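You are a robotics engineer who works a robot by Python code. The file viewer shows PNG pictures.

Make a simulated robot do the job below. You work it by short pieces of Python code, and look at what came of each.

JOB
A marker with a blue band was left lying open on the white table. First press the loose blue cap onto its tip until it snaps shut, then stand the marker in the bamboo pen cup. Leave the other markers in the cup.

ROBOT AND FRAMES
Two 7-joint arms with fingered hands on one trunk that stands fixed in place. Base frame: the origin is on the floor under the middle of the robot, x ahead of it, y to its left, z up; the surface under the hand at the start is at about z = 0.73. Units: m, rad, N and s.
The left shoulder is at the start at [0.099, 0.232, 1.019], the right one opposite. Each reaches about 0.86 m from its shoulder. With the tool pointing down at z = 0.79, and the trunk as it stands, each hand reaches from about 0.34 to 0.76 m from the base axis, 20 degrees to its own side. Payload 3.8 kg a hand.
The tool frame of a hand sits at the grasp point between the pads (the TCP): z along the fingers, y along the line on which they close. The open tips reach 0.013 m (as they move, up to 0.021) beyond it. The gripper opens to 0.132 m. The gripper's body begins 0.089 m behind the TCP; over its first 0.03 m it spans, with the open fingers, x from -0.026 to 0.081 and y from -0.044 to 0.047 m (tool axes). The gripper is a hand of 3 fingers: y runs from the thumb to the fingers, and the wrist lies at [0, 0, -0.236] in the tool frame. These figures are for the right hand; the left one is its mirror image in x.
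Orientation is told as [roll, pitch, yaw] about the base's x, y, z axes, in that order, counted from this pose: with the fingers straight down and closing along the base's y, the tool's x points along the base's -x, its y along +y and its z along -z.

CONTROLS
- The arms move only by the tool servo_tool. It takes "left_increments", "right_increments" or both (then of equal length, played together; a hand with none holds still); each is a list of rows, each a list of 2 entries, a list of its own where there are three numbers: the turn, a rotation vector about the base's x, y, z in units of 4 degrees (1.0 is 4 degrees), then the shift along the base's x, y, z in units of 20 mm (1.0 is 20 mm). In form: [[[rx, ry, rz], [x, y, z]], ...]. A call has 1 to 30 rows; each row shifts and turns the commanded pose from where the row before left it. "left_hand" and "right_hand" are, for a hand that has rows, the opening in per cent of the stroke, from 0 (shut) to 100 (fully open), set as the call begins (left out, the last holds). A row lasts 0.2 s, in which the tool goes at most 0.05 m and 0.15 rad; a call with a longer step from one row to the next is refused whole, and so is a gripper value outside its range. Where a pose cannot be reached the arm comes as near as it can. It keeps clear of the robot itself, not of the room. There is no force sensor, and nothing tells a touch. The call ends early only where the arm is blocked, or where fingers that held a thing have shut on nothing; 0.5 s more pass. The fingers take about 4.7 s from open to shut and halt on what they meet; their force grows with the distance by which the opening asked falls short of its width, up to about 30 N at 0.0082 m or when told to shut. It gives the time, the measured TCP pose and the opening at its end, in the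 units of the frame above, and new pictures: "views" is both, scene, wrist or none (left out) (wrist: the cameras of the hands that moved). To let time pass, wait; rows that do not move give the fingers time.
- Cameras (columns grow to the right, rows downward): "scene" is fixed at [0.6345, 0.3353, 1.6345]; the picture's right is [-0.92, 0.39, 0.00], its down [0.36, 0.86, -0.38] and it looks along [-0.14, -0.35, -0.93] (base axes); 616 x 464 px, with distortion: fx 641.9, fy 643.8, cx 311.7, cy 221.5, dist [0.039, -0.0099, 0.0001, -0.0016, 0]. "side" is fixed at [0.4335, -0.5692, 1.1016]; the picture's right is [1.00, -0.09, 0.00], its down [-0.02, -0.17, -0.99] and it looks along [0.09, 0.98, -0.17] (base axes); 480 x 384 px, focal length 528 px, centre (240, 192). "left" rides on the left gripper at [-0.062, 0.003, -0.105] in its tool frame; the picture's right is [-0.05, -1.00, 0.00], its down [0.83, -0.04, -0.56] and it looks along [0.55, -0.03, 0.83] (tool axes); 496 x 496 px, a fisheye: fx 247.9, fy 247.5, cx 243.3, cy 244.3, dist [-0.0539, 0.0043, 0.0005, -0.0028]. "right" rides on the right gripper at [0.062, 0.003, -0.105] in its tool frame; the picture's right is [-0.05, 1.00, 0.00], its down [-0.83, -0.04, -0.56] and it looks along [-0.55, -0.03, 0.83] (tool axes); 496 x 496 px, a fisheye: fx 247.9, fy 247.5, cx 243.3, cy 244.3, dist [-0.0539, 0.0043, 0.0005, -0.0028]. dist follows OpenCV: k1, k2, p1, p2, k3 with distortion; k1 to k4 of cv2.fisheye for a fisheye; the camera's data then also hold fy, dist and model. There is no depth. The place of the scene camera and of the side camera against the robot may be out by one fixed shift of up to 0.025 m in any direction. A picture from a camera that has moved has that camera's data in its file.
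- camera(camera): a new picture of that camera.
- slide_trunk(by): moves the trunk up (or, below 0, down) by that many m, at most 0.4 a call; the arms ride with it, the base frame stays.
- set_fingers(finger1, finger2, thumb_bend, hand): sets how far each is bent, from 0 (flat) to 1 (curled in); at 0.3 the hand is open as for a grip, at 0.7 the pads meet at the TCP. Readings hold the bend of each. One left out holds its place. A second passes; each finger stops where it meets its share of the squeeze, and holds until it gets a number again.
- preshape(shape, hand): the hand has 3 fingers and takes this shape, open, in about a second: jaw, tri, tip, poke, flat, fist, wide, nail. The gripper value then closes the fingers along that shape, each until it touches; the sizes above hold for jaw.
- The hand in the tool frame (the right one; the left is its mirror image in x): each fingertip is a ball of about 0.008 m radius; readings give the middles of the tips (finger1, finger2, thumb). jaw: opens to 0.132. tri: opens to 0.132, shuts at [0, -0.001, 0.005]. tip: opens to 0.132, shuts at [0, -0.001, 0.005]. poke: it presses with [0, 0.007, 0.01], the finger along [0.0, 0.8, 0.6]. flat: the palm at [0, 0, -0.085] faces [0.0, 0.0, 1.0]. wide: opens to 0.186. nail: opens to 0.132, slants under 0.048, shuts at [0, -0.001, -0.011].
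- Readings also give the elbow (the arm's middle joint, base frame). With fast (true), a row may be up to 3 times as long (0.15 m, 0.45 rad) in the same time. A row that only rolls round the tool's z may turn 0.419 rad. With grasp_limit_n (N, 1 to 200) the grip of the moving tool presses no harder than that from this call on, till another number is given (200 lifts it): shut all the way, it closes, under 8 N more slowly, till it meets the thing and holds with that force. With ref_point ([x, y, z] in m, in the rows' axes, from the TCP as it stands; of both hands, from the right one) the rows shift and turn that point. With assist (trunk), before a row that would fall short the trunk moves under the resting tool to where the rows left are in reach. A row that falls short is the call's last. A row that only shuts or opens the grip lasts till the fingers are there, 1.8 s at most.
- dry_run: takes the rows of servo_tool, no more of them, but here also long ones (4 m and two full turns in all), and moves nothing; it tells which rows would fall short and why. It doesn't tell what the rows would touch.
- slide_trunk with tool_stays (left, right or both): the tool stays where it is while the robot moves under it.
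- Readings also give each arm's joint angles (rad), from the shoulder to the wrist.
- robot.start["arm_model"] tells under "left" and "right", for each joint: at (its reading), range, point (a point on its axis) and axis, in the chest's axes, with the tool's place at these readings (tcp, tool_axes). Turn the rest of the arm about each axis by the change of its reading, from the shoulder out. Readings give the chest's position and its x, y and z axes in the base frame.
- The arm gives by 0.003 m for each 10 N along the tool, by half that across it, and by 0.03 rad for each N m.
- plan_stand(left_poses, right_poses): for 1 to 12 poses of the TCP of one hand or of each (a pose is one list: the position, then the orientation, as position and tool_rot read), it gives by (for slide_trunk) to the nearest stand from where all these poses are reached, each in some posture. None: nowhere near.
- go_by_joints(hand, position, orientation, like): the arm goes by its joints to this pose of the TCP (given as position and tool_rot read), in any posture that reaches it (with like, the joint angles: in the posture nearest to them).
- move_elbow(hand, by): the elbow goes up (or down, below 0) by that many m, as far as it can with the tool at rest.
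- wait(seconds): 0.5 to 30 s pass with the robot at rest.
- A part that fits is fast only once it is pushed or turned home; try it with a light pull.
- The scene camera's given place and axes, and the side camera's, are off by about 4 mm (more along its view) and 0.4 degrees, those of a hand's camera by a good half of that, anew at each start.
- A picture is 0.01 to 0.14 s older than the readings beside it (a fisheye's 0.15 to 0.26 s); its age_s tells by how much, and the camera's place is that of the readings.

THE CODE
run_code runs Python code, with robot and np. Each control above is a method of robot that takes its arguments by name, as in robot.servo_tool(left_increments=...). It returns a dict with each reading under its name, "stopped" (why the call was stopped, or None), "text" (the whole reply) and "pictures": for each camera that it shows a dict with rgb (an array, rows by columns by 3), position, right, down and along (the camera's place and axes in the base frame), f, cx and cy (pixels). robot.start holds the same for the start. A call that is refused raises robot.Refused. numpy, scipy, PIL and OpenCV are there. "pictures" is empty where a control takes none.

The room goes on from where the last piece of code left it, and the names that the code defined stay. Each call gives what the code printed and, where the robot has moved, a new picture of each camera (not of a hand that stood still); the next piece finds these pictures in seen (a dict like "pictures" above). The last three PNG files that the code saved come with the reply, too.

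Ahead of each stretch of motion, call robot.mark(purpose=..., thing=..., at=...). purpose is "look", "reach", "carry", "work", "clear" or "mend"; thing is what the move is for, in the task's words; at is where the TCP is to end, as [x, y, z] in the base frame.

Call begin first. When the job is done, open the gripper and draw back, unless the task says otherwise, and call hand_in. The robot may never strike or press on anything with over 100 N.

Request:
begin()

```text
The code runs in /workdir/runs/start0.
time_s: 0.0
left_position: [0.4386, 0.2973, 1.0606]
left_tool_rot: [0.0, 0.0, 0.0]
left_grip_width: 0.1319
left_shape: jaw
left_bend: [0.3, 0.3, 0.3]
left_fingertips: [[-0.0121, 0.0742, 0.0049], [0.0117, 0.0743, 0.0058], [-0.0002, -0.0749, 0.004]]
left_joint angles: [2.667, 1.559, -1.415, 1.745, -1.033, 2.011, -0.696]
left_elbow: [0.2488, 0.4816, 1.1557]
right_position: [0.4382, -0.0345, 1.1061]
right_tool_rot: [0.001, 0.001, -0.003]
right_grip_width: 0.1318
right_shape: jaw
right_bend: [0.3, 0.3, 0.3]
right_fingertips: [[0.0123, 0.0735, 0.0055], [-0.0123, 0.0747, 0.0049], [0.0004, -0.0751, 0.004]]
right_joint angles: [2.665, 0.833, -1.168, 1.428, 2.124, -2.011, -0.199]
right_elbow: [0.3606, -0.2874, 1.2005]
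trunk travel left (down, up): [-0.302, 0.18]
chest position: [0.0546, -0.0001, 1.0023]
chest axes: [[0.8443, 0.0, -0.5359], [0.0, 1.0, 0.0], [0.5359, 0.0, 0.8443]]
at 0 s; pictures: scene, right, left, side
```

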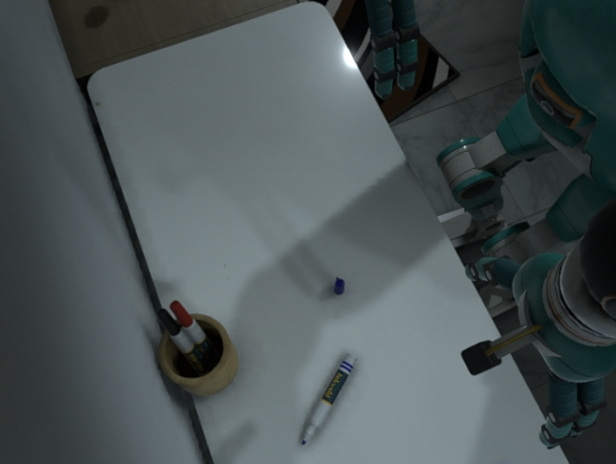

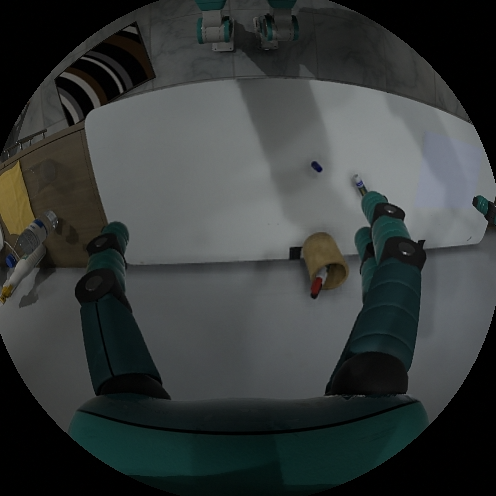

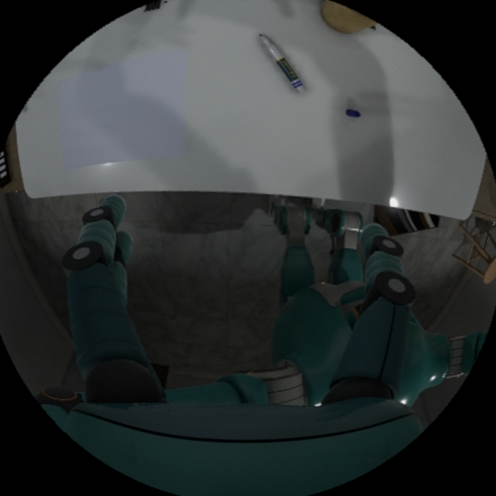

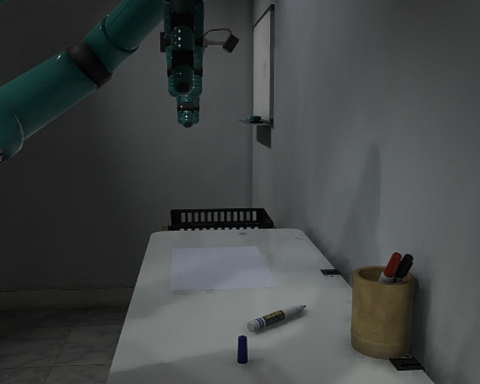

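```python
import cv2, json
from PIL import Image
S=robot.start
print(S.keys())
for k,p in S['pictures'].items():
    print(k,{a:(b if a!='rgb' else b.shape) for a,b in p.items()})
print(S['arm_model'])
def crop(p,c,r,s,name,gain=1.6):
    im=p['rgb'] if isinstance(p,dict) else p
    x,y=c
    im=Image.fromarray(np.clip(im.astype(float)*gain,0,255).astype(np.uint8)).crop((x-r,y-r,x+r,y+r)).resize((2*r*s,2*r*s),Image.BICUBIC)
    if name: im.save(name)
    return im
P=S['pictures']
crop(P['scene'],(335,360),100,5,'a.png')
crop(P['side'],(270,330),50,10,'b.png')
crop(P['left'],(310,80),60,8,'c.png')
```

```text
dict_keys(['stopped', 'text', 'time_s', 'left_position', 'left_tool_rot', 'left_grip_width', 'left_shape', 'left_bend', 'left_fingertips', 'left_joint angles', 'left_elbow', 'right_position', 'right_tool_rot', 'right_grip_width', 'right_shape', 'right_bend', 'right_fingertips', 'right_joint angles', 'right_elbow', 'trunk travel left (down, up)', 'chest position', 'chest axes', 'pictures', 'arm_model'])
scene {'position': array([0.6345, 0.3353, 1.6345]), 'right': array([-0.9229,  0.385 ,  0.    ]), 'down': array([ 0.3568,  0.8554, -0.3754]), 'along': array([-0.1445, -0.3465, -0.9269]), 'f': 641.9, 'cx': 311.7, 'cy': 221.5, 'fy': 643.8, 'dist': array([ 0.039 , -0.0099,  0.0001, -0.0016,  0.    ]), 'model': 'radial', 'age_s': 0.038, 'rgb': (464, 616, 3)}
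right {'position': array([ 0.377 , -0.0298,  1.2094]), 'right': array([0.0532, 0.9986, 0.0011]), 'down': array([ 0.831 , -0.0449,  0.5544]), 'along': array([ 0.5536, -0.0285, -0.8322]), 'f': 247.9, 'cx': 243.3, 'cy': 244.3, 'fy': 247.5, 'dist': array([-0.0539,  0.0043,  0.0005, -0.0028]), 'model': 'fisheye', 'age_s': 0.211, 'rgb': (496, 496, 3)}
left {'position': array([0.501 , 0.2997, 1.1654]), 'right': array([ 0.0527, -0.9986, -0.0013]), 'down': array([-0.8318, -0.0446,  0.5532]), 'along': array([-0.5526, -0.028 , -0.833 ]), 'f': 247.9, 'cx': 243.3, 'cy': 244.3, 'fy': 247.5, 'dist': array([-0.0539,  0.0043,  0.0005, -0.0028]), 'model': 'fisheye', 'age_s': 0.163, 'rgb': (496, 496, 3)}
side {'position': array([ 0.4335, -0.5692,  1.1016]), 'right': array([ 0.9957, -0.0924,  0.    ]), 'down': array([-0.0154, -0.1658, -0.986 ]), 'along': array([ 0.0911,  0.9818, -0.1665]), 'f': 527.5, 'cx': 240.0, 'cy': 192.0, 'age_s': 0.033, 'rgb': (384, 480, 3)}
{'left': {'at': [2.66669, 1.55788, -1.41494, 1.74463, -1.03306, 2.00992, -0.69708], 'range': [[-1.15192, 2.96706], [-0.40143, 2.56563], [-2.56563, 2.56563], [0.03491, 2.51327], [-2.86234, 2.86234], [-2.00713, 2.00713], [-3.00197, 3.00197]], 'point': [[0.02, 0.1739, 0.0], [0.0293, 0.2315, 0.0368], [0.0429, 0.3116, 0.0893], [0.0833, 0.482, 0.2348], [0.114, 0.4372, 0.3184], [0.1672, 0.2969, 0.4542], [0.1967, 0.2969, 0.4078]], 'axis': [[0.0, -0.9553, -0.2955], [-0.8893, -0.1351, 0.4368], [-0.1408, -0.828, -0.5427], [0.9461, 0.049, -0.3202], [-0.263, 0.6933, -0.6709], [0.647, 0.6426, 0.4104], [-0.536, 0.0004, 0.8442]], 'slides': [False, False, False, False, False, False, False], 'tcp': [0.2939, 0.2968, 0.2547], 'tool_axes': [[-0.8442, -0.0007, -0.536], [-0.0004, 1.0, -0.0007], [0.536, -0.0004, -0.8442]]}, 'right': {'at': [2.66425, 0.83287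, -1.1678, 1.42838, 2.12476, -2.0101, -0.19932], 'range': [[-1.15192, 2.96706], [-0.40143, 2.56563], [-2.56563, 2.56563], [0.03491, 2.51327], [-2.86234, 2.86234], [-2.00713, 2.00713], [-3.00197, 3.00197]], 'point': [[0.02, -0.1739, 0.0], [0.0294, -0.2315, 0.0368], [0.0676, -0.2566, 0.122], [0.153, -0.2875, 0.3307], [0.1579, -0.2146, 0.3986], [0.1425, -0.0352, 0.4909], [0.172, -0.0351, 0.4444]], 'axis': [[0.0, -0.9553, 0.2955], [0.8882, -0.1358, -0.4389], [0.3957, -0.2593, 0.881], [-0.9086, -0.2501, 0.3345], [-0.0761, 0.8867, 0.4561], [0.8272, -0.1993, 0.5254], [0.5362, 0.0006, -0.8441]], 'slides': [False, False, False, False, False, False, False], 'tcp': [0.2692, -0.035, 0.2914], 'tool_axes': [[-0.8441, 0.0013, -0.5362], [0.0008, 1.0, 0.0012], [0.5362, 0.0006, -0.8441]]}}
at 0 s; pictures: a.png, b.png, c.png
```

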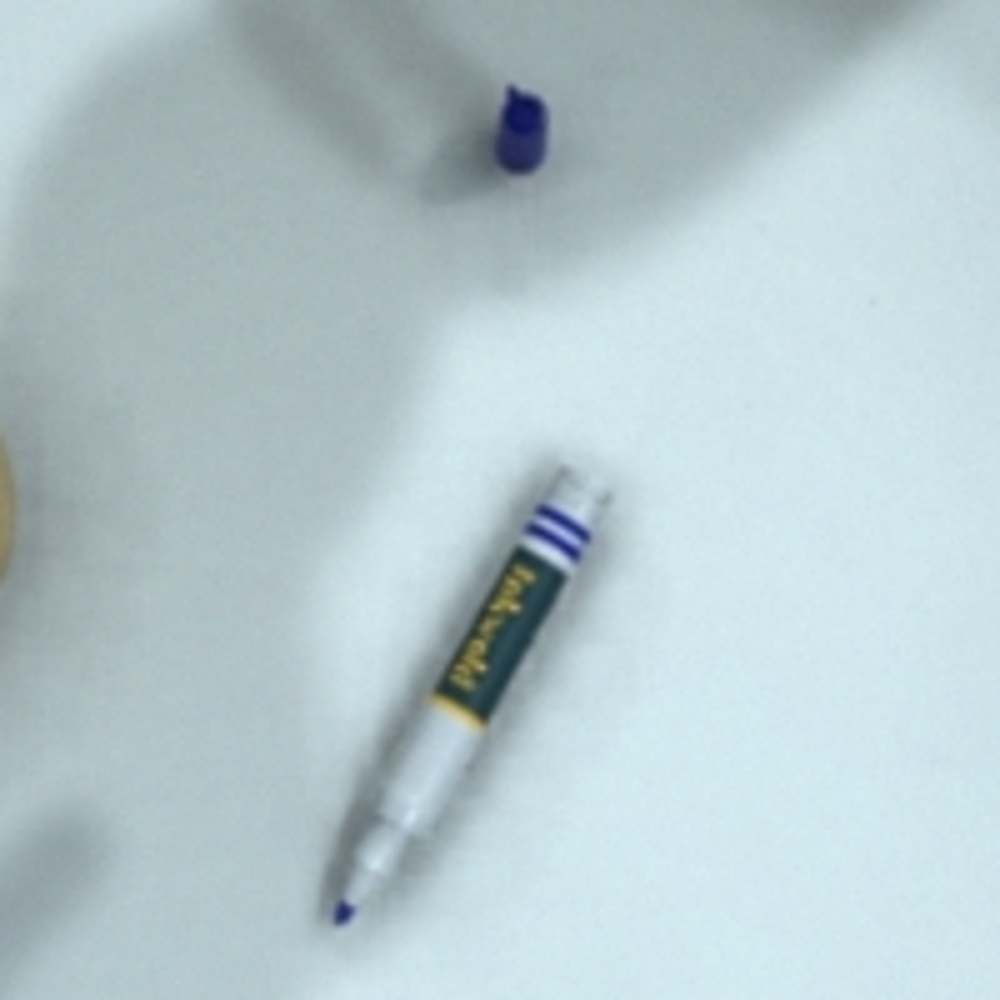

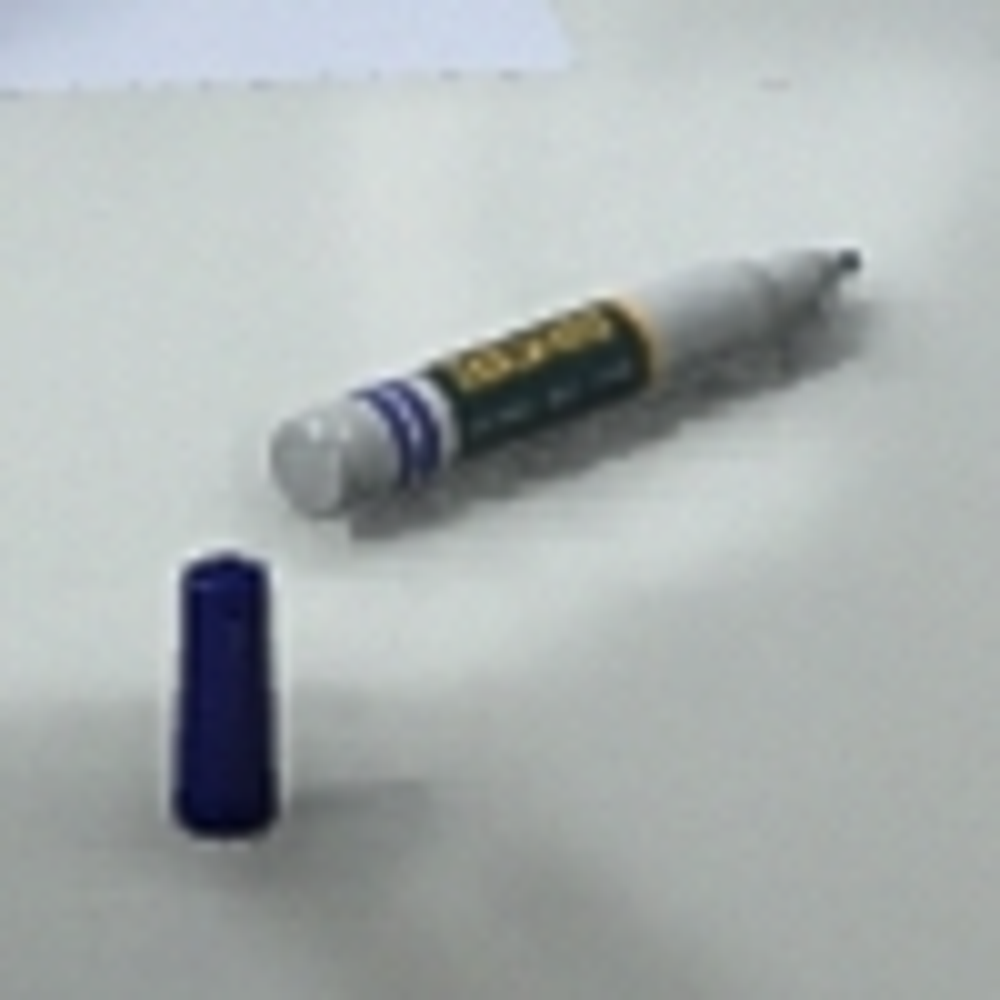

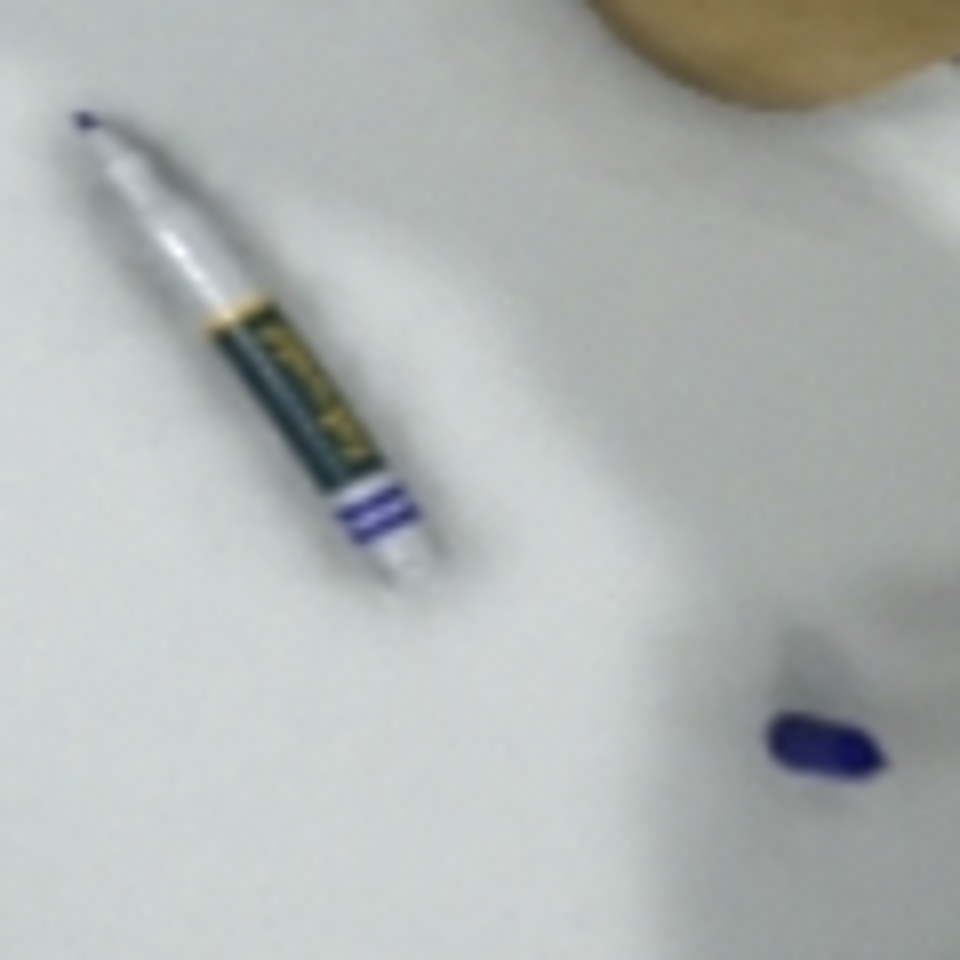

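```python
from scipy.spatial.transform import Rotation as Rot
from scipy.optimize import least_squares
from PIL import ImageDraw
np.set_printoptions(precision=4,suppress=True,linewidth=160)
def Kof(p): return np.array([[p['f'],0,p['cx']],[0,p.get('fy',p['f']),p['cy']],[0,0,1.]])
def Rof(p): return np.array([p['right'],p['down'],p['along']])
def proj(p,X):
    X=np.atleast_2d(np.array(X,float)); c=(X-p['position'])@Rof(p).T
    m=p.get('model')
    if m=='fisheye':
        r=np.hypot(c[:,0],c[:,1]); th=np.arctan2(r,c[:,2]); k=p['dist']
        td=th*(1+k[0]*th**2+k[1]*th**4+k[2]*th**6+k[3]*th**8)
        s=td/np.maximum(r,1e-12)
        return np.c_[p['f']*c[:,0]*s+p['cx'],p['fy']*c[:,1]*s+p['cy']]
    d=p['dist'] if m=='radial' else np.zeros(5)
    return cv2.projectPoints(c,np.zeros(3),np.zeros(3),Kof(p),np.array(d,float))[0].reshape(-1,2)
def ray(p,uv):
    uv=np.array(uv,float).reshape(1,1,2); m=p.get('model')
    if m=='fisheye': n=cv2.fisheye.undistortPoints(uv,Kof(p),np.array(p['dist'],float)).ravel()
    else: n=cv2.undistortPoints(uv,Kof(p),np.array(p['dist'],float) if m=='radial' else None).ravel()
    d=Rof(p).T@np.array([n[0],n[1],1.]); return np.array(p['position']),d/np.linalg.norm(d)
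def onz(p,uv,z):
    o,d=ray(p,uv); return o+d*(z-o[2])/d[2]
def tri(obs):
    A=np.zeros((3,3));b=np.zeros(3)
    for p,uv in obs:
        o,d=ray(p,uv);M=np.eye(3)-np.outer(d,d);A+=M;b+=M@o
    X=np.linalg.solve(A,b)
    return X,[np.round(proj(p,X)[0]-uv,2) for p,uv in obs]
def avg(cam,n=6):
    ims=[]
    for i in range(n):
        p=robot.camera(camera=cam)['pictures'][cam]; ims.append(p['rgb'].astype(float))
    p=dict(p);p['rgb']=np.mean(ims,0);return p
def zoom(p,c,r,s,gain=1.6,step=10,pts=None,gamma=1.0):
    x,y=int(round(c[0])),int(round(c[1]))
    a=np.clip(p['rgb'].astype(float)*gain/255,0,1)**gamma*255
    im=Image.fromarray(a.astype(np.uint8)).crop((x-r,y-r,x+r,y+r)).resize((2*r*s,2*r*s),Image.BICUBIC)
    d=ImageDraw.Draw(im)
    for u in range((x-r)//step*step+step,x+r,step):
        X=(u-(x-r)+.5)*s; d.line([X,0,X,8],fill='red'); d.text((X-8,9),str(u),fill='red')
        for v in range((y-r)//step*step+step,y+r,step):
            Y=(v-(y-r)+.5)*s; d.ellipse([X-1,Y-1,X+1,Y+1],fill='red')
    for v in range((y-r)//step*step+step,y+r,step):
        Y=(v-(y-r)+.5)*s; d.line([0,Y,8,Y],fill='red'); d.text((9,Y-5),str(v),fill='red')
    if pts is not None:
        for u,v in pts:
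            X=(u-(x-r)+.5)*s;Y=(v-(y-r)+.5)*s; d.ellipse([X-1.2,Y-1.2,X+1.2,Y+1.2],fill=(0,255,0))
    return im
def tile(ims,name,cols=2):
    w=max(i.width for i in ims);h=max(i.height for i in ims);rows=(len(ims)+cols-1)//cols
    T=Image.new('RGB',(w*cols,h*rows))
    for k,i in enumerate(ims):T.paste(i,((k%cols)*w,(k//cols)*h))
    T.save(name)
P0={c:avg(c,8) for c in ['scene','side','left','right']}
tile([zoom(P0['scene'],(339,286),20,14),zoom(P0['side'],(242,349),20,14),zoom(P0['left'],(353,113),20,14),zoom(P0['right'],(316,166),20,14)],'a.png')
tile([zoom(P0['scene'],(330,398),56,6),zoom(P0['side'],(277,318),42,8),zoom(P0['left'],(281,62),42,8),zoom(P0['right'],(360,185),21,16)],'b.png')
tile([zoom(P0['scene'],(197,350),56,6),zoom(P0['side'],(385,305),67,5),zoom(P0['left'],(345,42),42,8),zoom(P0['right'],(322,265),42,8)],'c.png')
```

```text
at 0 s; pictures: a.png, b.png, c.png
```

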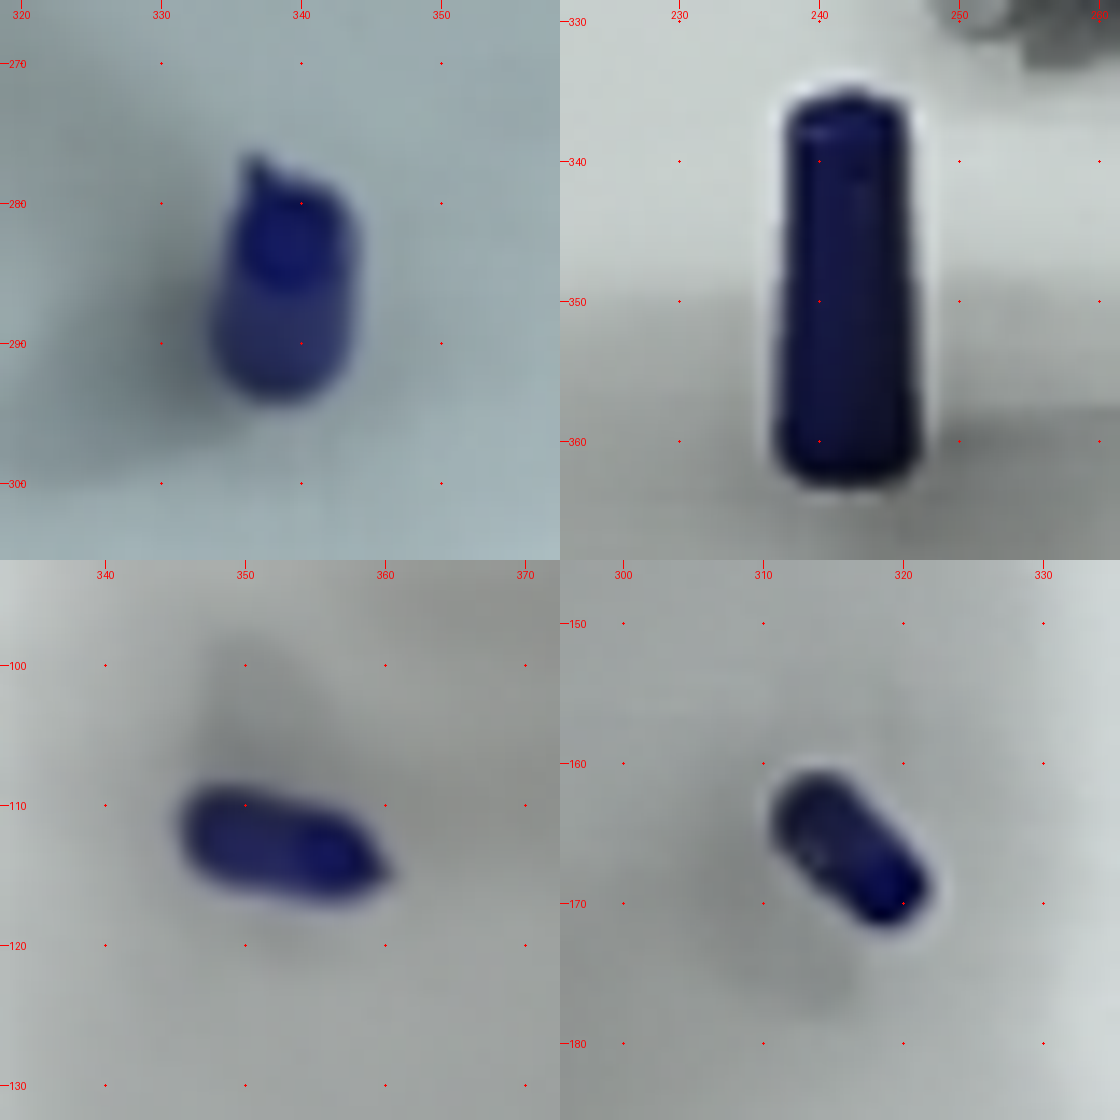

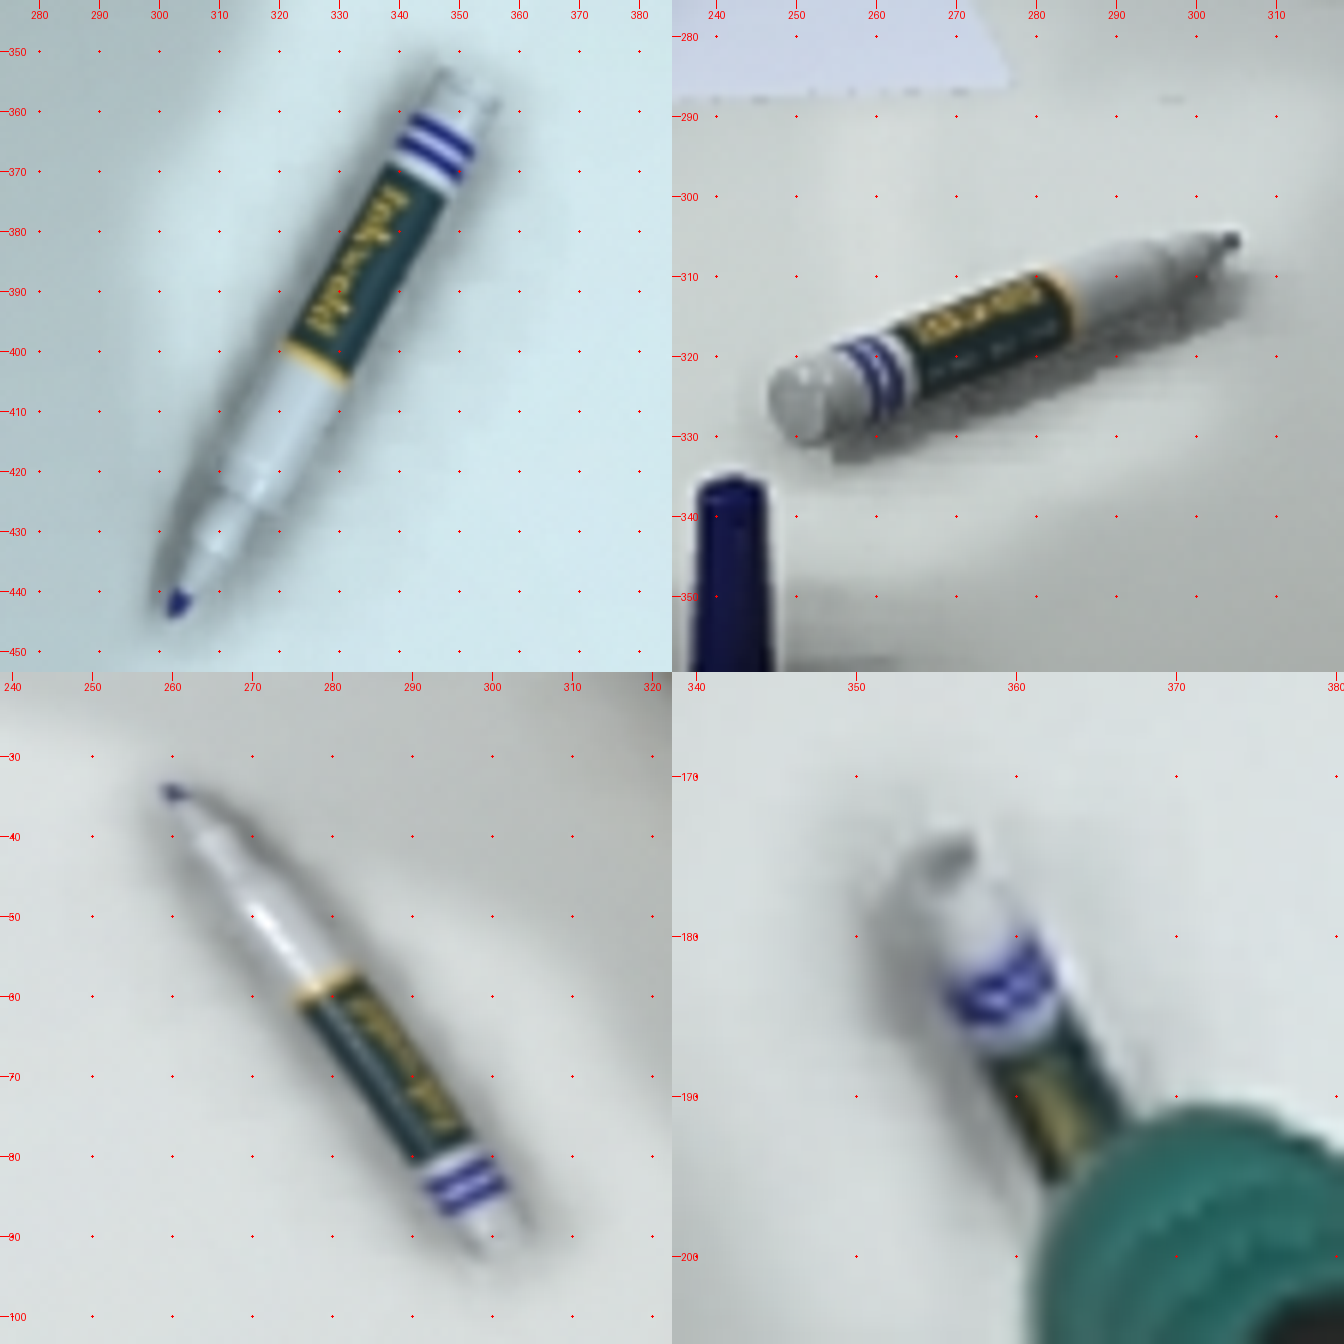

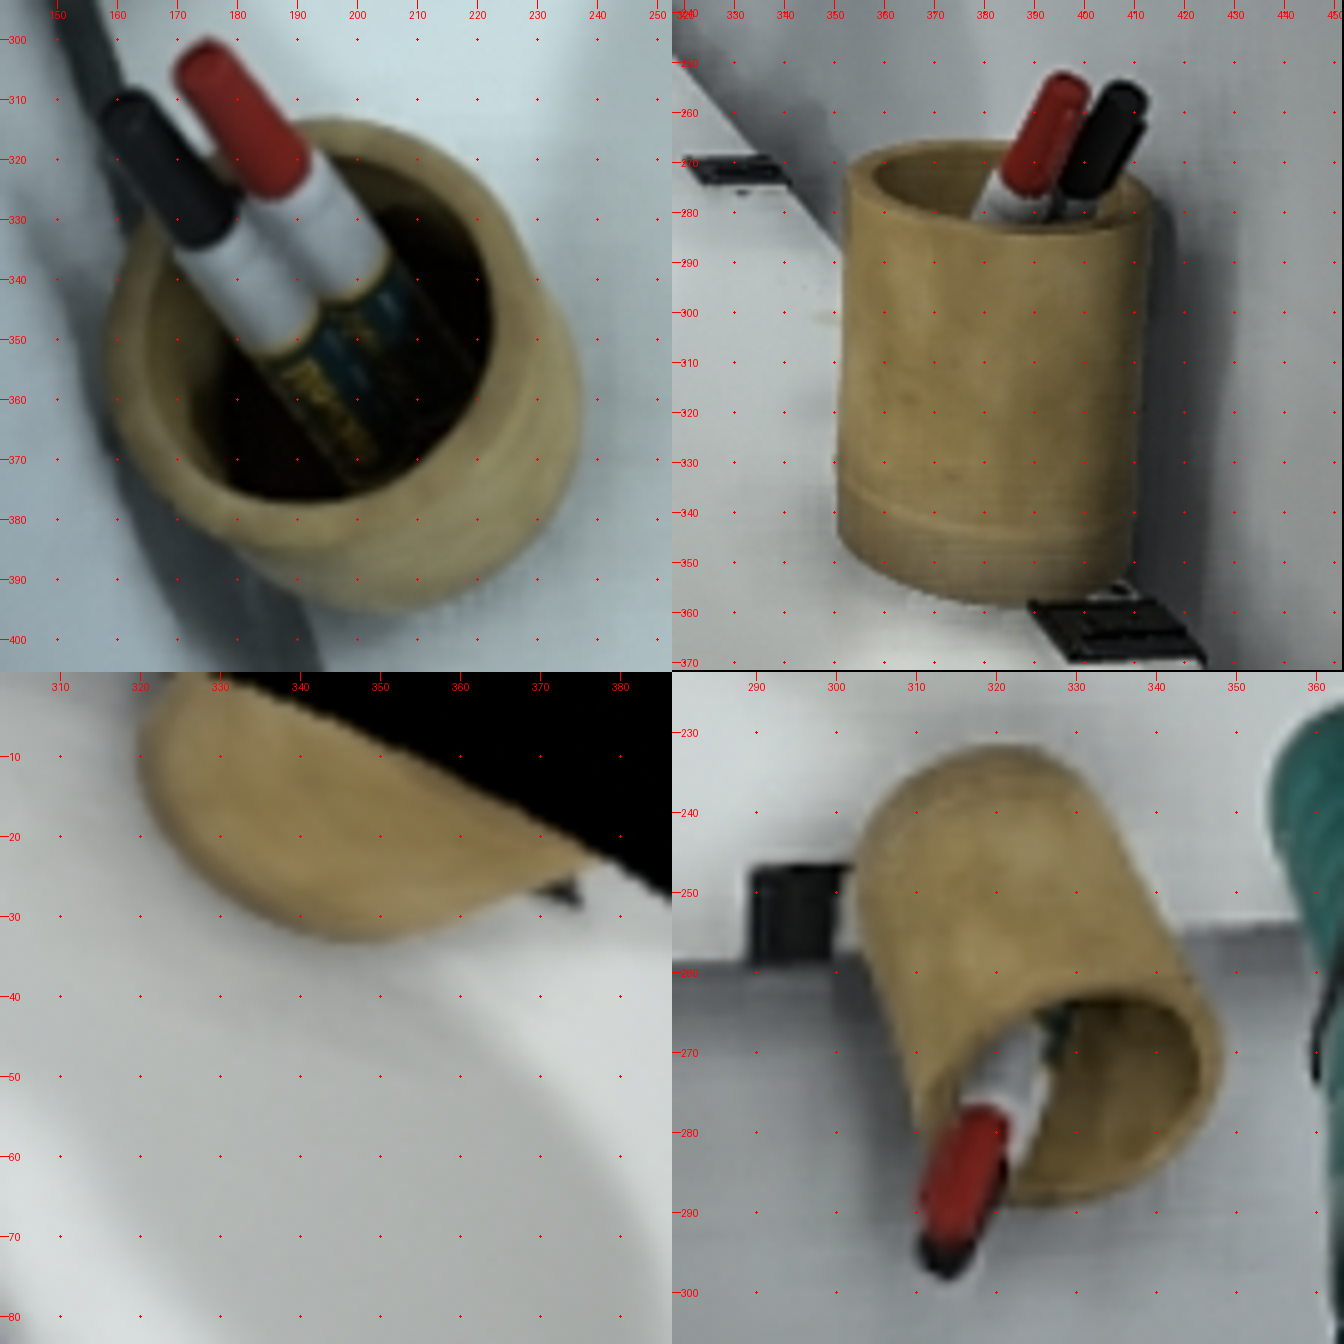

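```python
F={
'captop':{'scene':(339.4,282.3),'side':(242,337),'left':(356.2,113.8),'right':(318.7,168.7)},
'capbot':{'scene':(338.5,289.3),'side':(242,360.8),'left':(348.8,112.2),'right':(314,164.2)},
'nib':{'scene':(303.2,442),'side':(304.3,305.6),'left':(260.1,34.5)},
'band':{'scene':(346.1,366.3),'side':(258.2,322.9),'left':(296.6,83.7),'right':(359,183)},
'yellow':{'scene':(326,402),'side':(282,313.8),'left':(279,58.7)},
'butt':{'scene':(352.5,355.5),'side':(251,325.8),'right':(355,175.5)},
'cuptop':{'scene':(194,348.3),'side':(383,275),'right':(329,274.5)},
'red':{'scene':(174.5,304.5),'side':(396.3,254.3),'right':(313.8,291)},
'black':{'scene':(162,312.5),'side':(408,256),'right':(313.8,295)},
}
for k,o in F.items():
    print(k,'all',*tri([(P0[c],uv) for c,uv in o.items()]))
    print('   fixed',*tri([(P0[c],o[c]) for c in ['scene','side']]))
    if 'left' in o and 'right' in o: print('   hands',*tri([(P0[c],o[c]) for c in ['left','right']]))
for c in P0: Image.fromarray(np.clip(P0[c]['rgb']*1.7,0,255).astype(np.uint8)).resize((P0[c]['rgb'].shape[1]*2,P0[c]['rgb'].shape[0]*2),Image.BICUBIC).save(c+'.png')
Image.fromarray(np.clip(P0['scene']['rgb']*1.7,0,255).astype(np.uint8)).resize((1232,928),Image.BICUBIC).save('scene.png')
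tile([zoom(P0['scene'],(397,70),40,8,3),zoom(P0['scene'],(565,420),40,8,3),zoom(P0['side'],(185,95),40,8,3),zoom(P0['right'],(475,205),20,16,3)],'a.png')
```

```text
captop all [0.5033 0.112  0.7782] [array([-2.36, -0.3 ]), array([2.72, 3.2 ]), array([2.02, 3.79]), array([4.21, 0.09])]
   fixed [0.5004 0.1146 0.7818] [array([ 0.42, -0.13]), array([0.45, 0.05])]
   hands [0.5088 0.1088 0.7612] [array([-0.15,  0.27]), array([-0.06,  0.26])]
capbot all [0.5035 0.1117 0.7438] [array([-2.53, -0.49]), array([2.84, 2.68]), array([1.52, 3.43]), array([ 3.74, -0.17])]
   fixed [0.5003 0.1145 0.7465] [array([ 0.34, -0.11]), array([0.38, 0.04])]
   hands [0.509  0.1085 0.7273] [array([-0.14,  0.25]), array([-0.06,  0.24])]
nib all [0.6258 0.283  0.7567] [array([-0.96, -1.79]), array([ 0.91, -0.33]), array([-1.71,  0.9 ])]
   fixed [0.6251 0.2855 0.7552] [array([ 0.26, -0.08]), array([ 0.21, -0.  ])]
band all [0.5383 0.2147 0.7534] [array([-3.21, -1.87]), array([1.9 , 2.49]), array([0.93, 2.45]), array([ 3.81, -0.06])]
   fixed [0.5357 0.219  0.7559] [array([-0.09, -0.  ]), array([-0.06, -0.02])]
   hands [0.5442 0.2134 0.7379] [array([ 0.03, -0.05]), array([ 0.05, -0.07])]
yellow all [0.5807 0.2499 0.7575] [array([-1.66, -0.56]), array([ 0.72, -0.49]), array([-1.02,  1.54])]
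   fixed [0.5793 0.2511 0.7563] [array([-0.33,  0.04]), array([-0.26, -0.03])]
butt all [0.5224 0.2028 0.7536] [array([-2.49, -3.82]), array([0.03, 3.01]), array([3.91, 0.25])]
   fixed [0.5224 0.2091 0.756 ] [array([-0.51,  0.11]), array([-0.44, -0.07])]
cuptop all [0.7056 0.1353 0.8508] [array([ 0.7 , -4.67]), array([0.2 , 4.85]), array([3.65, 2.57])]
   fixed [0.7076 0.1417 0.8559] [array([ 0.12, -0.03]), array([ 0.1 , -0.02])]
red all [0.7053 0.0904 0.8953] [array([ 1.88, -3.74]), array([0.22, 4.82]), array([2.91, 3.14])]
   fixed [0.7076 0.0957 0.9004] [array([ 0.59, -0.02]), array([ 0.51, -0.08])]
black all [0.7221 0.0931 0.8912] [array([ 2.12, -3.36]), array([-0.34,  5.12]), array([2.53, 3.61])]
   fixed [0.7246 0.0979 0.8969] [array([ 0.27, -0.02]), array([ 0.24, -0.05])]
at 0 s; pictures: right.png, scene.png, a.png
```

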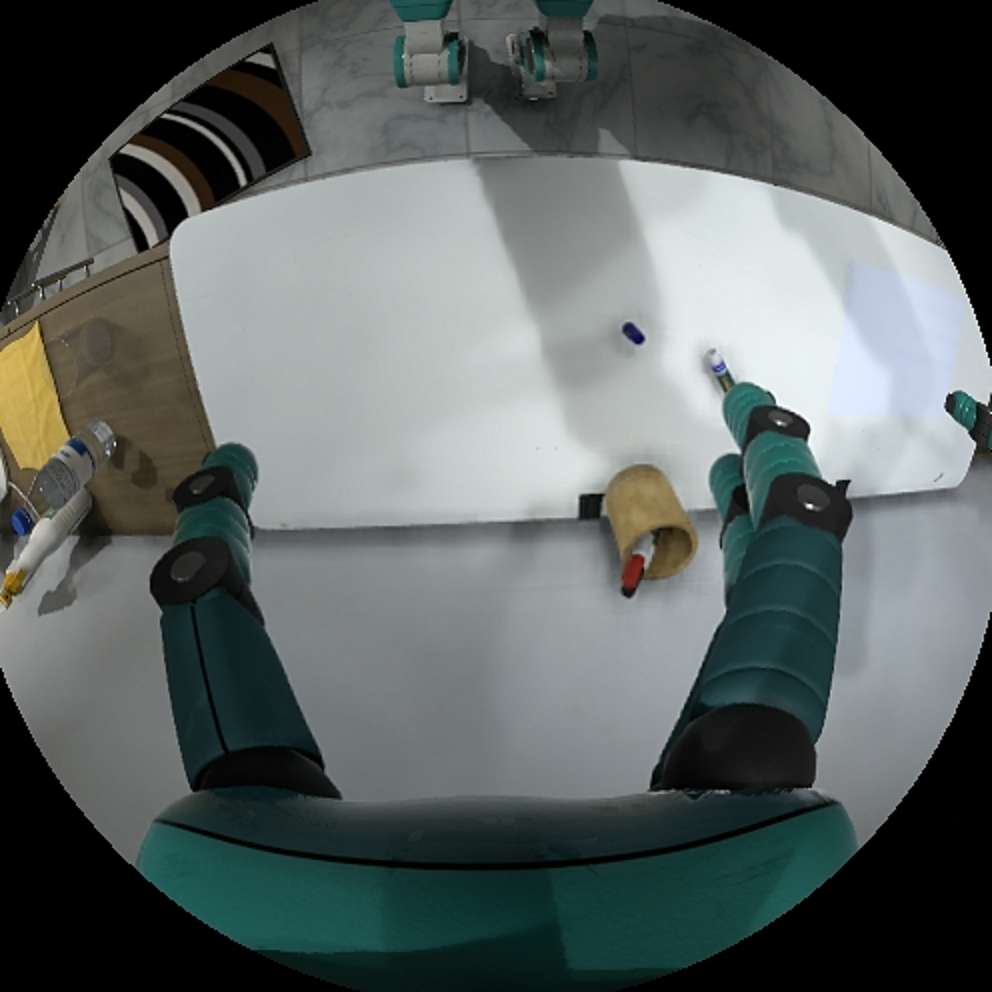

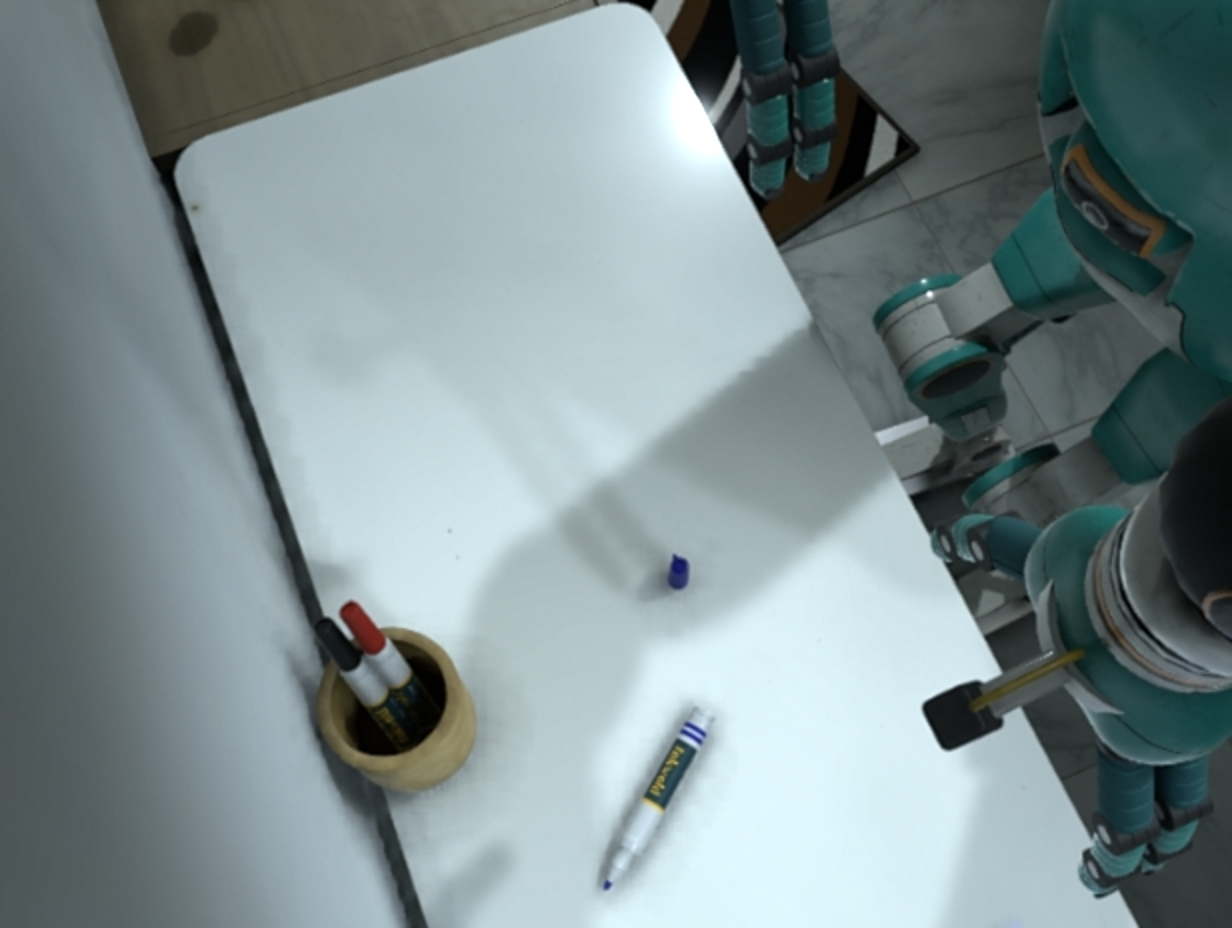

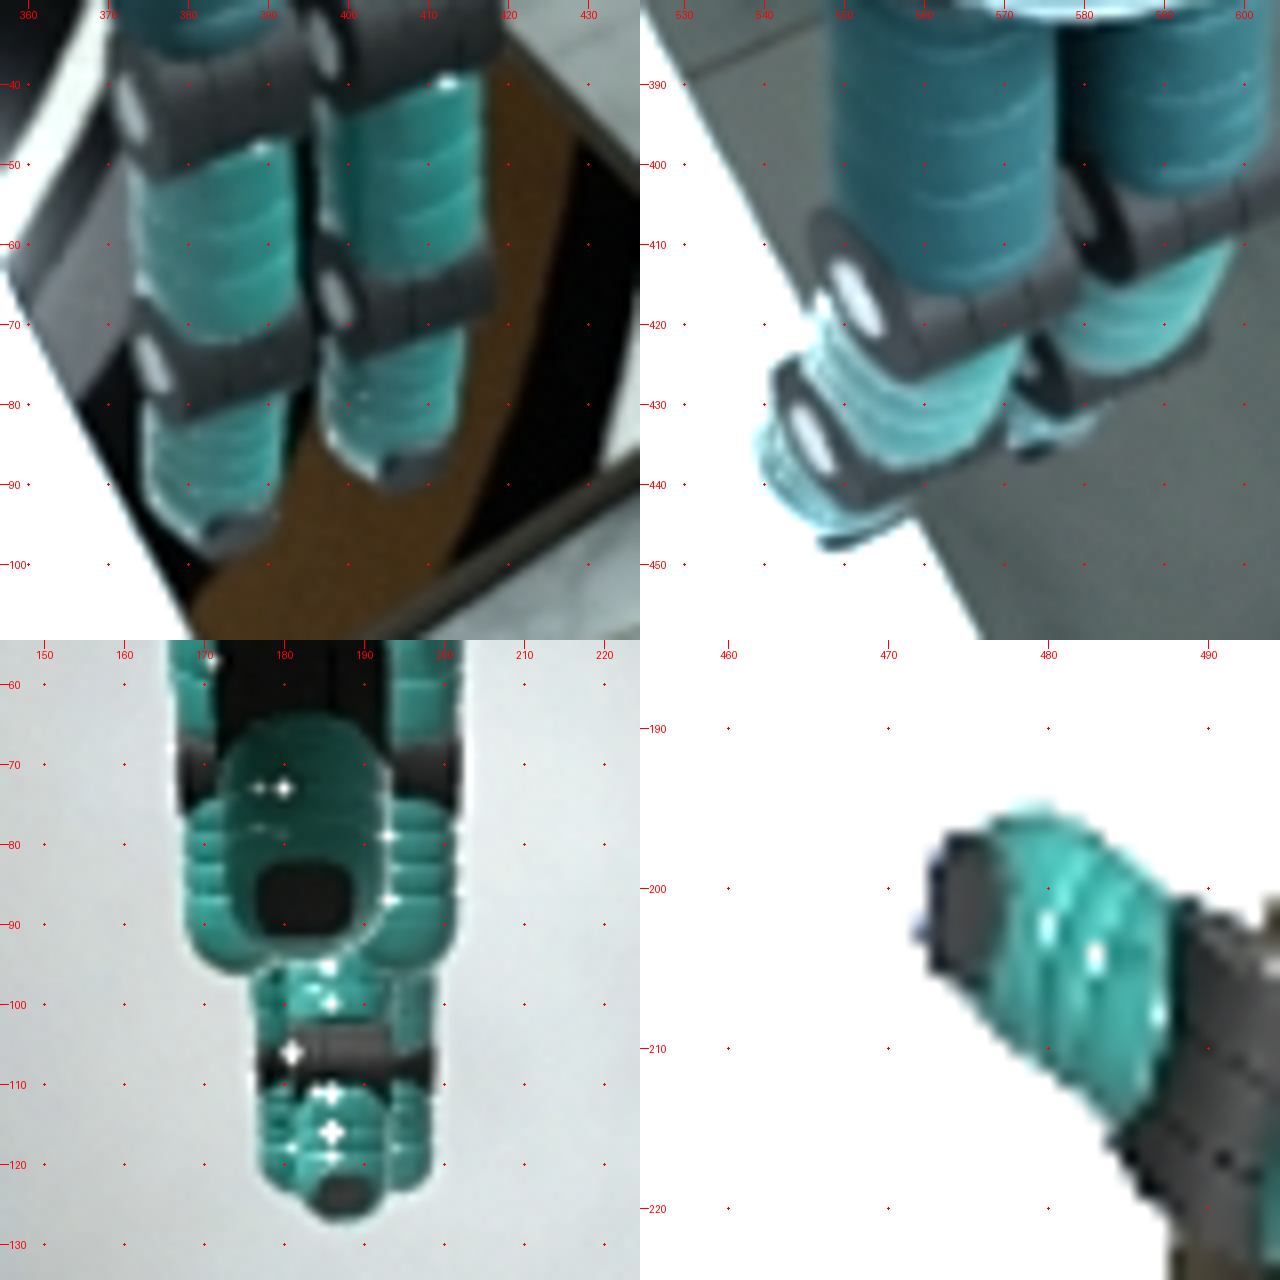

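```python
R00=np.diag([-1.,1,-1])
def Rt(rpy): return Rot.from_euler('xyz',rpy).as_matrix()@R00
def rpy(R): return Rot.from_matrix(R@R00.T).as_euler('xyz')
def tips(r,h): return np.array(r[h+'_position'])+np.array(r[h+'_fingertips'])@Rt(r[h+'_tool_rot']).T
def adj(p,dt,dr,local=False):
    q=dict(p);R=Rof(p)
    if local: dt=R.T@dt; dr=R.T@dr
    M=Rot.from_rotvec(dr).as_matrix()
    q['position']=p['position']+dt
    for k in ['right','down','along']: q[k]=M@p[k]
    return q
sh=np.array([0.0085,-0.0058,-0.0193])
for c in ['scene','side']:
    q=adj(P0[c],sh,np.zeros(3)); print(c,proj(q,tips(S,'right')),proj(q,tips(S,'left')))
print(proj(P0['right'],tips(S,'left')))
Q={c:(adj(P0[c],sh,np.zeros(3)) if c in('scene','side') else P0[c]) for c in P0}
print('back edge',[onz(Q['scene'],u,0.728) for u in [(90,100),(130,215),(214,462)]])
print('front edge',[onz(Q['scene'],u,0.728) for u in [(335,20),(440,222),(568,462)]])
print('paper',[onz(Q['side'],u,0.728) for u in [(171,290),(276,287),(257,246),(172,249)]])
print('hinge',[onz(Q['side'],u,0.73) for u in [(424,369),(399,369.5),(389,358)]], onz(Q['right'],(289.5,259),0.73))
for yaw in [0,1.0]:
  for pose in ([0.69,0.135,0.87,0,0,yaw],[0.69,0.115,0.87]+list(rpy(Rot.from_rotvec([0.19,0,0]).as_matrix()@Rt([0,0,yaw])))):
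    print(pose,robot.plan_stand(right_poses=[pose,[0.509,0.109,0.755,0,0,yaw]])['text'])
print(robot.plan_stand(left_poses=[[0.69,0.135,0.87,0,0,0]])['text'])
print(robot.plan_stand(right_poses=[[0.567,0.23,0.74,0,0,0.64]])['text'])
```

```text
scene [[404.9532  80.9049]
 [381.923   90.0886]
 [331.7067 -30.7997]] [[546.9963 437.882 ]
 [571.7924 426.504 ]
 [473.6439 271.4226]]
side [[176.0379  86.4821]
 [197.7728  86.0578]
 [184.8187  79.6384]] [[195.5227 118.1462]
 [182.0216 118.694 ]
 [188.4711 120.3911]]
[[516.0541 216.0346]
 [519.0981 201.7901]
 [481.6189 202.6044]]
back edge [array([ 0.7518, -0.3322,  0.728 ]), array([ 0.7506, -0.1161,  0.728 ]), array([0.7489, 0.257 , 0.728 ])]
front edge [array([ 0.3261, -0.3271,  0.728 ]), array([0.3286, 0.0722, 0.728 ]), array([0.3284, 0.4315, 0.728 ])]
paper [array([0.3994, 0.4008, 0.728 ]), array([0.6029, 0.3987, 0.728 ]), array([0.6031, 0.6993, 0.728 ]), array([0.3915, 0.6912, 0.728 ])]
hinge [array([0.7489, 0.0582, 0.73  ]), array([0.7149, 0.06  , 0.73  ]), array([0.7136, 0.0926, 0.73  ])] [0.7455 0.0649 0.73  ]
[0.69, 0.135, 0.87, 0, 0, 0] by: None
[0.69, 0.115, 0.87, np.float64(0.19), np.float64(0.0), np.float64(0.0)] by: None
[0.69, 0.135, 0.87, 0, 0, 1.0] by: None
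[0.69, 0.115, 0.87, np.float64(0.10353926479410736), np.float64(-0.15959592559911706), np.float64(0.9917128382599447)] by: None
by: None
by: None
at 0 s; pictures: scene, side
```

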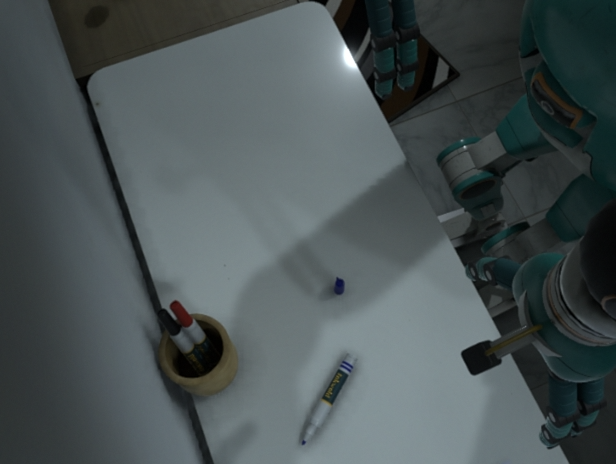

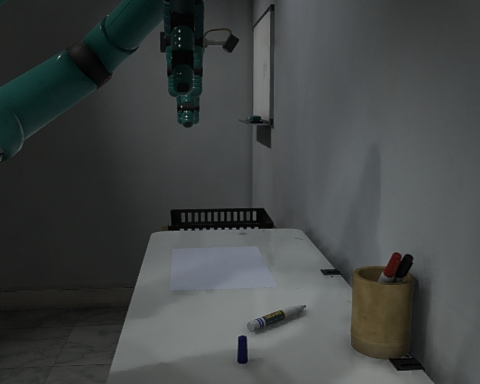

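```python
AM=S['arm_model']
CH={'p':np.array(S['chest position']),'R':np.array(S['chest axes']).T}
def fk(h,q,ch=CH,full=False):
    m=AM[h];R=np.eye(3);t=np.zeros(3);pts=[]
    for i in range(7):
        p=np.array(m['point'][i]);a=np.array(m['axis'][i]);a=a/np.linalg.norm(a)
        pts.append(ch['p']+ch['R']@(R@p+t))
        Ri=Rot.from_rotvec(a*(q[i]-m['at'][i])).as_matrix()
        t=t+R@(p-Ri@p);R=R@Ri
    pos=ch['p']+ch['R']@(R@np.array(m['tcp'])+t);Rr=ch['R']@R@np.array(m['tool_axes']).T
    return (pos,Rr,np.array(pts)) if full else (pos,Rr)
print(fk('left',S['left_joint angles'],full=True));print(fk('right',S['right_joint angles'],full=True))
def ik(h,pos,R,q0,w=0.003):
    rg=np.array(AM[h]['range']);q0=np.clip(q0,rg[:,0]+1e-3,rg[:,1]-1e-3)
    def f(q):
        p,Rq=fk(h,q);return np.r_[p-pos,0.2*Rot.from_matrix(Rq@R.T).as_rotvec(),w*(q-q0)]
    s=least_squares(f,q0,bounds=(rg[:,0],rg[:,1]));return s.x,np.linalg.norm(s.fun[:6])
for h in ['left','right']:
  for x in [0.56,0.6,0.64,0.67,0.69]:
    print(h,x,robot.plan_stand(**{h+'_poses':[[x,0.125,0.87,0,0,0.6 if h=='right' else 0]]})['text'])
for tilt in [10,15,20,25,30,40]:
    az=np.radians(32);R=Rot.from_rotvec(np.radians(tilt)*np.array([np.sin(az),-np.cos(az),0])).as_matrix()@Rt([0,0,1.0])
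    print(tilt,R[:,2],[robot.plan_stand(right_poses=[[0.68,0.11,z]+[float(a) for a in rpy(R)]])['text'] for z in (0.87,0.98)])
# cup overlay
def circ(c,r,n=60):
    a=np.linspace(0,2*np.pi,n,endpoint=False);return np.c_[c[0]+r*np.cos(a),c[1]+r*np.sin(a),np.full(n,c[2])]
cc=np.array([0.7161,0.1359,0.8366])
pts=np.r_[circ(cc,0.0445),circ(cc,0.036),circ([cc[0],cc[1],0.728],0.0445)]
tile([zoom(Q['scene'],(197,350),56,6,pts=proj(Q['scene'],pts),gamma=0.6),zoom(Q['side'],(385,305),67,5,pts=proj(Q['side'],pts)),zoom(Q['left'],(345,42),42,8,pts=proj(Q['left'],pts)),zoom(Q['right'],(322,265),42,8,pts=proj(Q['right'],pts))],'c.png')
```

```text
(array([0.4389, 0.2972, 1.0599]), array([[-1.    , -0.0024, -0.0002],
       [-0.0024,  1.    ,  0.    ],
       [ 0.0002,  0.    , -1.    ]]), array([[0.0715, 0.1738, 0.9916],
       [0.0991, 0.2314, 1.0177],
       [0.1386, 0.3116, 1.0547],
       [0.2505, 0.4821, 1.1558],
       [0.3212, 0.4374, 1.21  ],
       [0.4389, 0.2972, 1.2962],
       [0.439 , 0.2972, 1.2412]]))
(array([ 0.4382, -0.0354,  1.1044]), array([[-1.    ,  0.0023,  0.0014],
       [ 0.0023,  1.    , -0.0002],
       [-0.0014, -0.0002, -1.    ]]), array([[ 0.0715, -0.174 ,  0.9916],
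       [ 0.0991, -0.2316,  1.0176],
       [ 0.177 , -0.2567,  1.0691],
       [ 0.3609, -0.2876,  1.1997],
       [ 0.4014, -0.2147,  1.2545],
       [ 0.4379, -0.0354,  1.3407],
       [ 0.4379, -0.0353,  1.2856]]))
left 0.56 by: 0.0
left 0.6 by: 0.0
left 0.64 by: 0.0
left 0.67 by: 0.0
left 0.69 by: None
right 0.56 by: 0.0
right 0.6 by: None
right 0.64 by: None
right 0.67 by: None
right 0.69 by: None
10 [ 0.1473  0.092  -0.9848] ['by: None', 'by: None']
15 [ 0.2195  0.1372 -0.9659] ['by: None', 'by: None']
20 [ 0.29    0.1812 -0.9397] ['by: None', 'by: None']
25 [ 0.3584  0.224  -0.9063] ['by: 0.0', 'by: None']
30 [ 0.424  0.265 -0.866] ['by: 0.0', 'by: 0.0']
40 [ 0.5451  0.3406 -0.766 ] ['by: 0.0', 'by: 0.0']
at 0 s; pictures: scene, side, c.png
```

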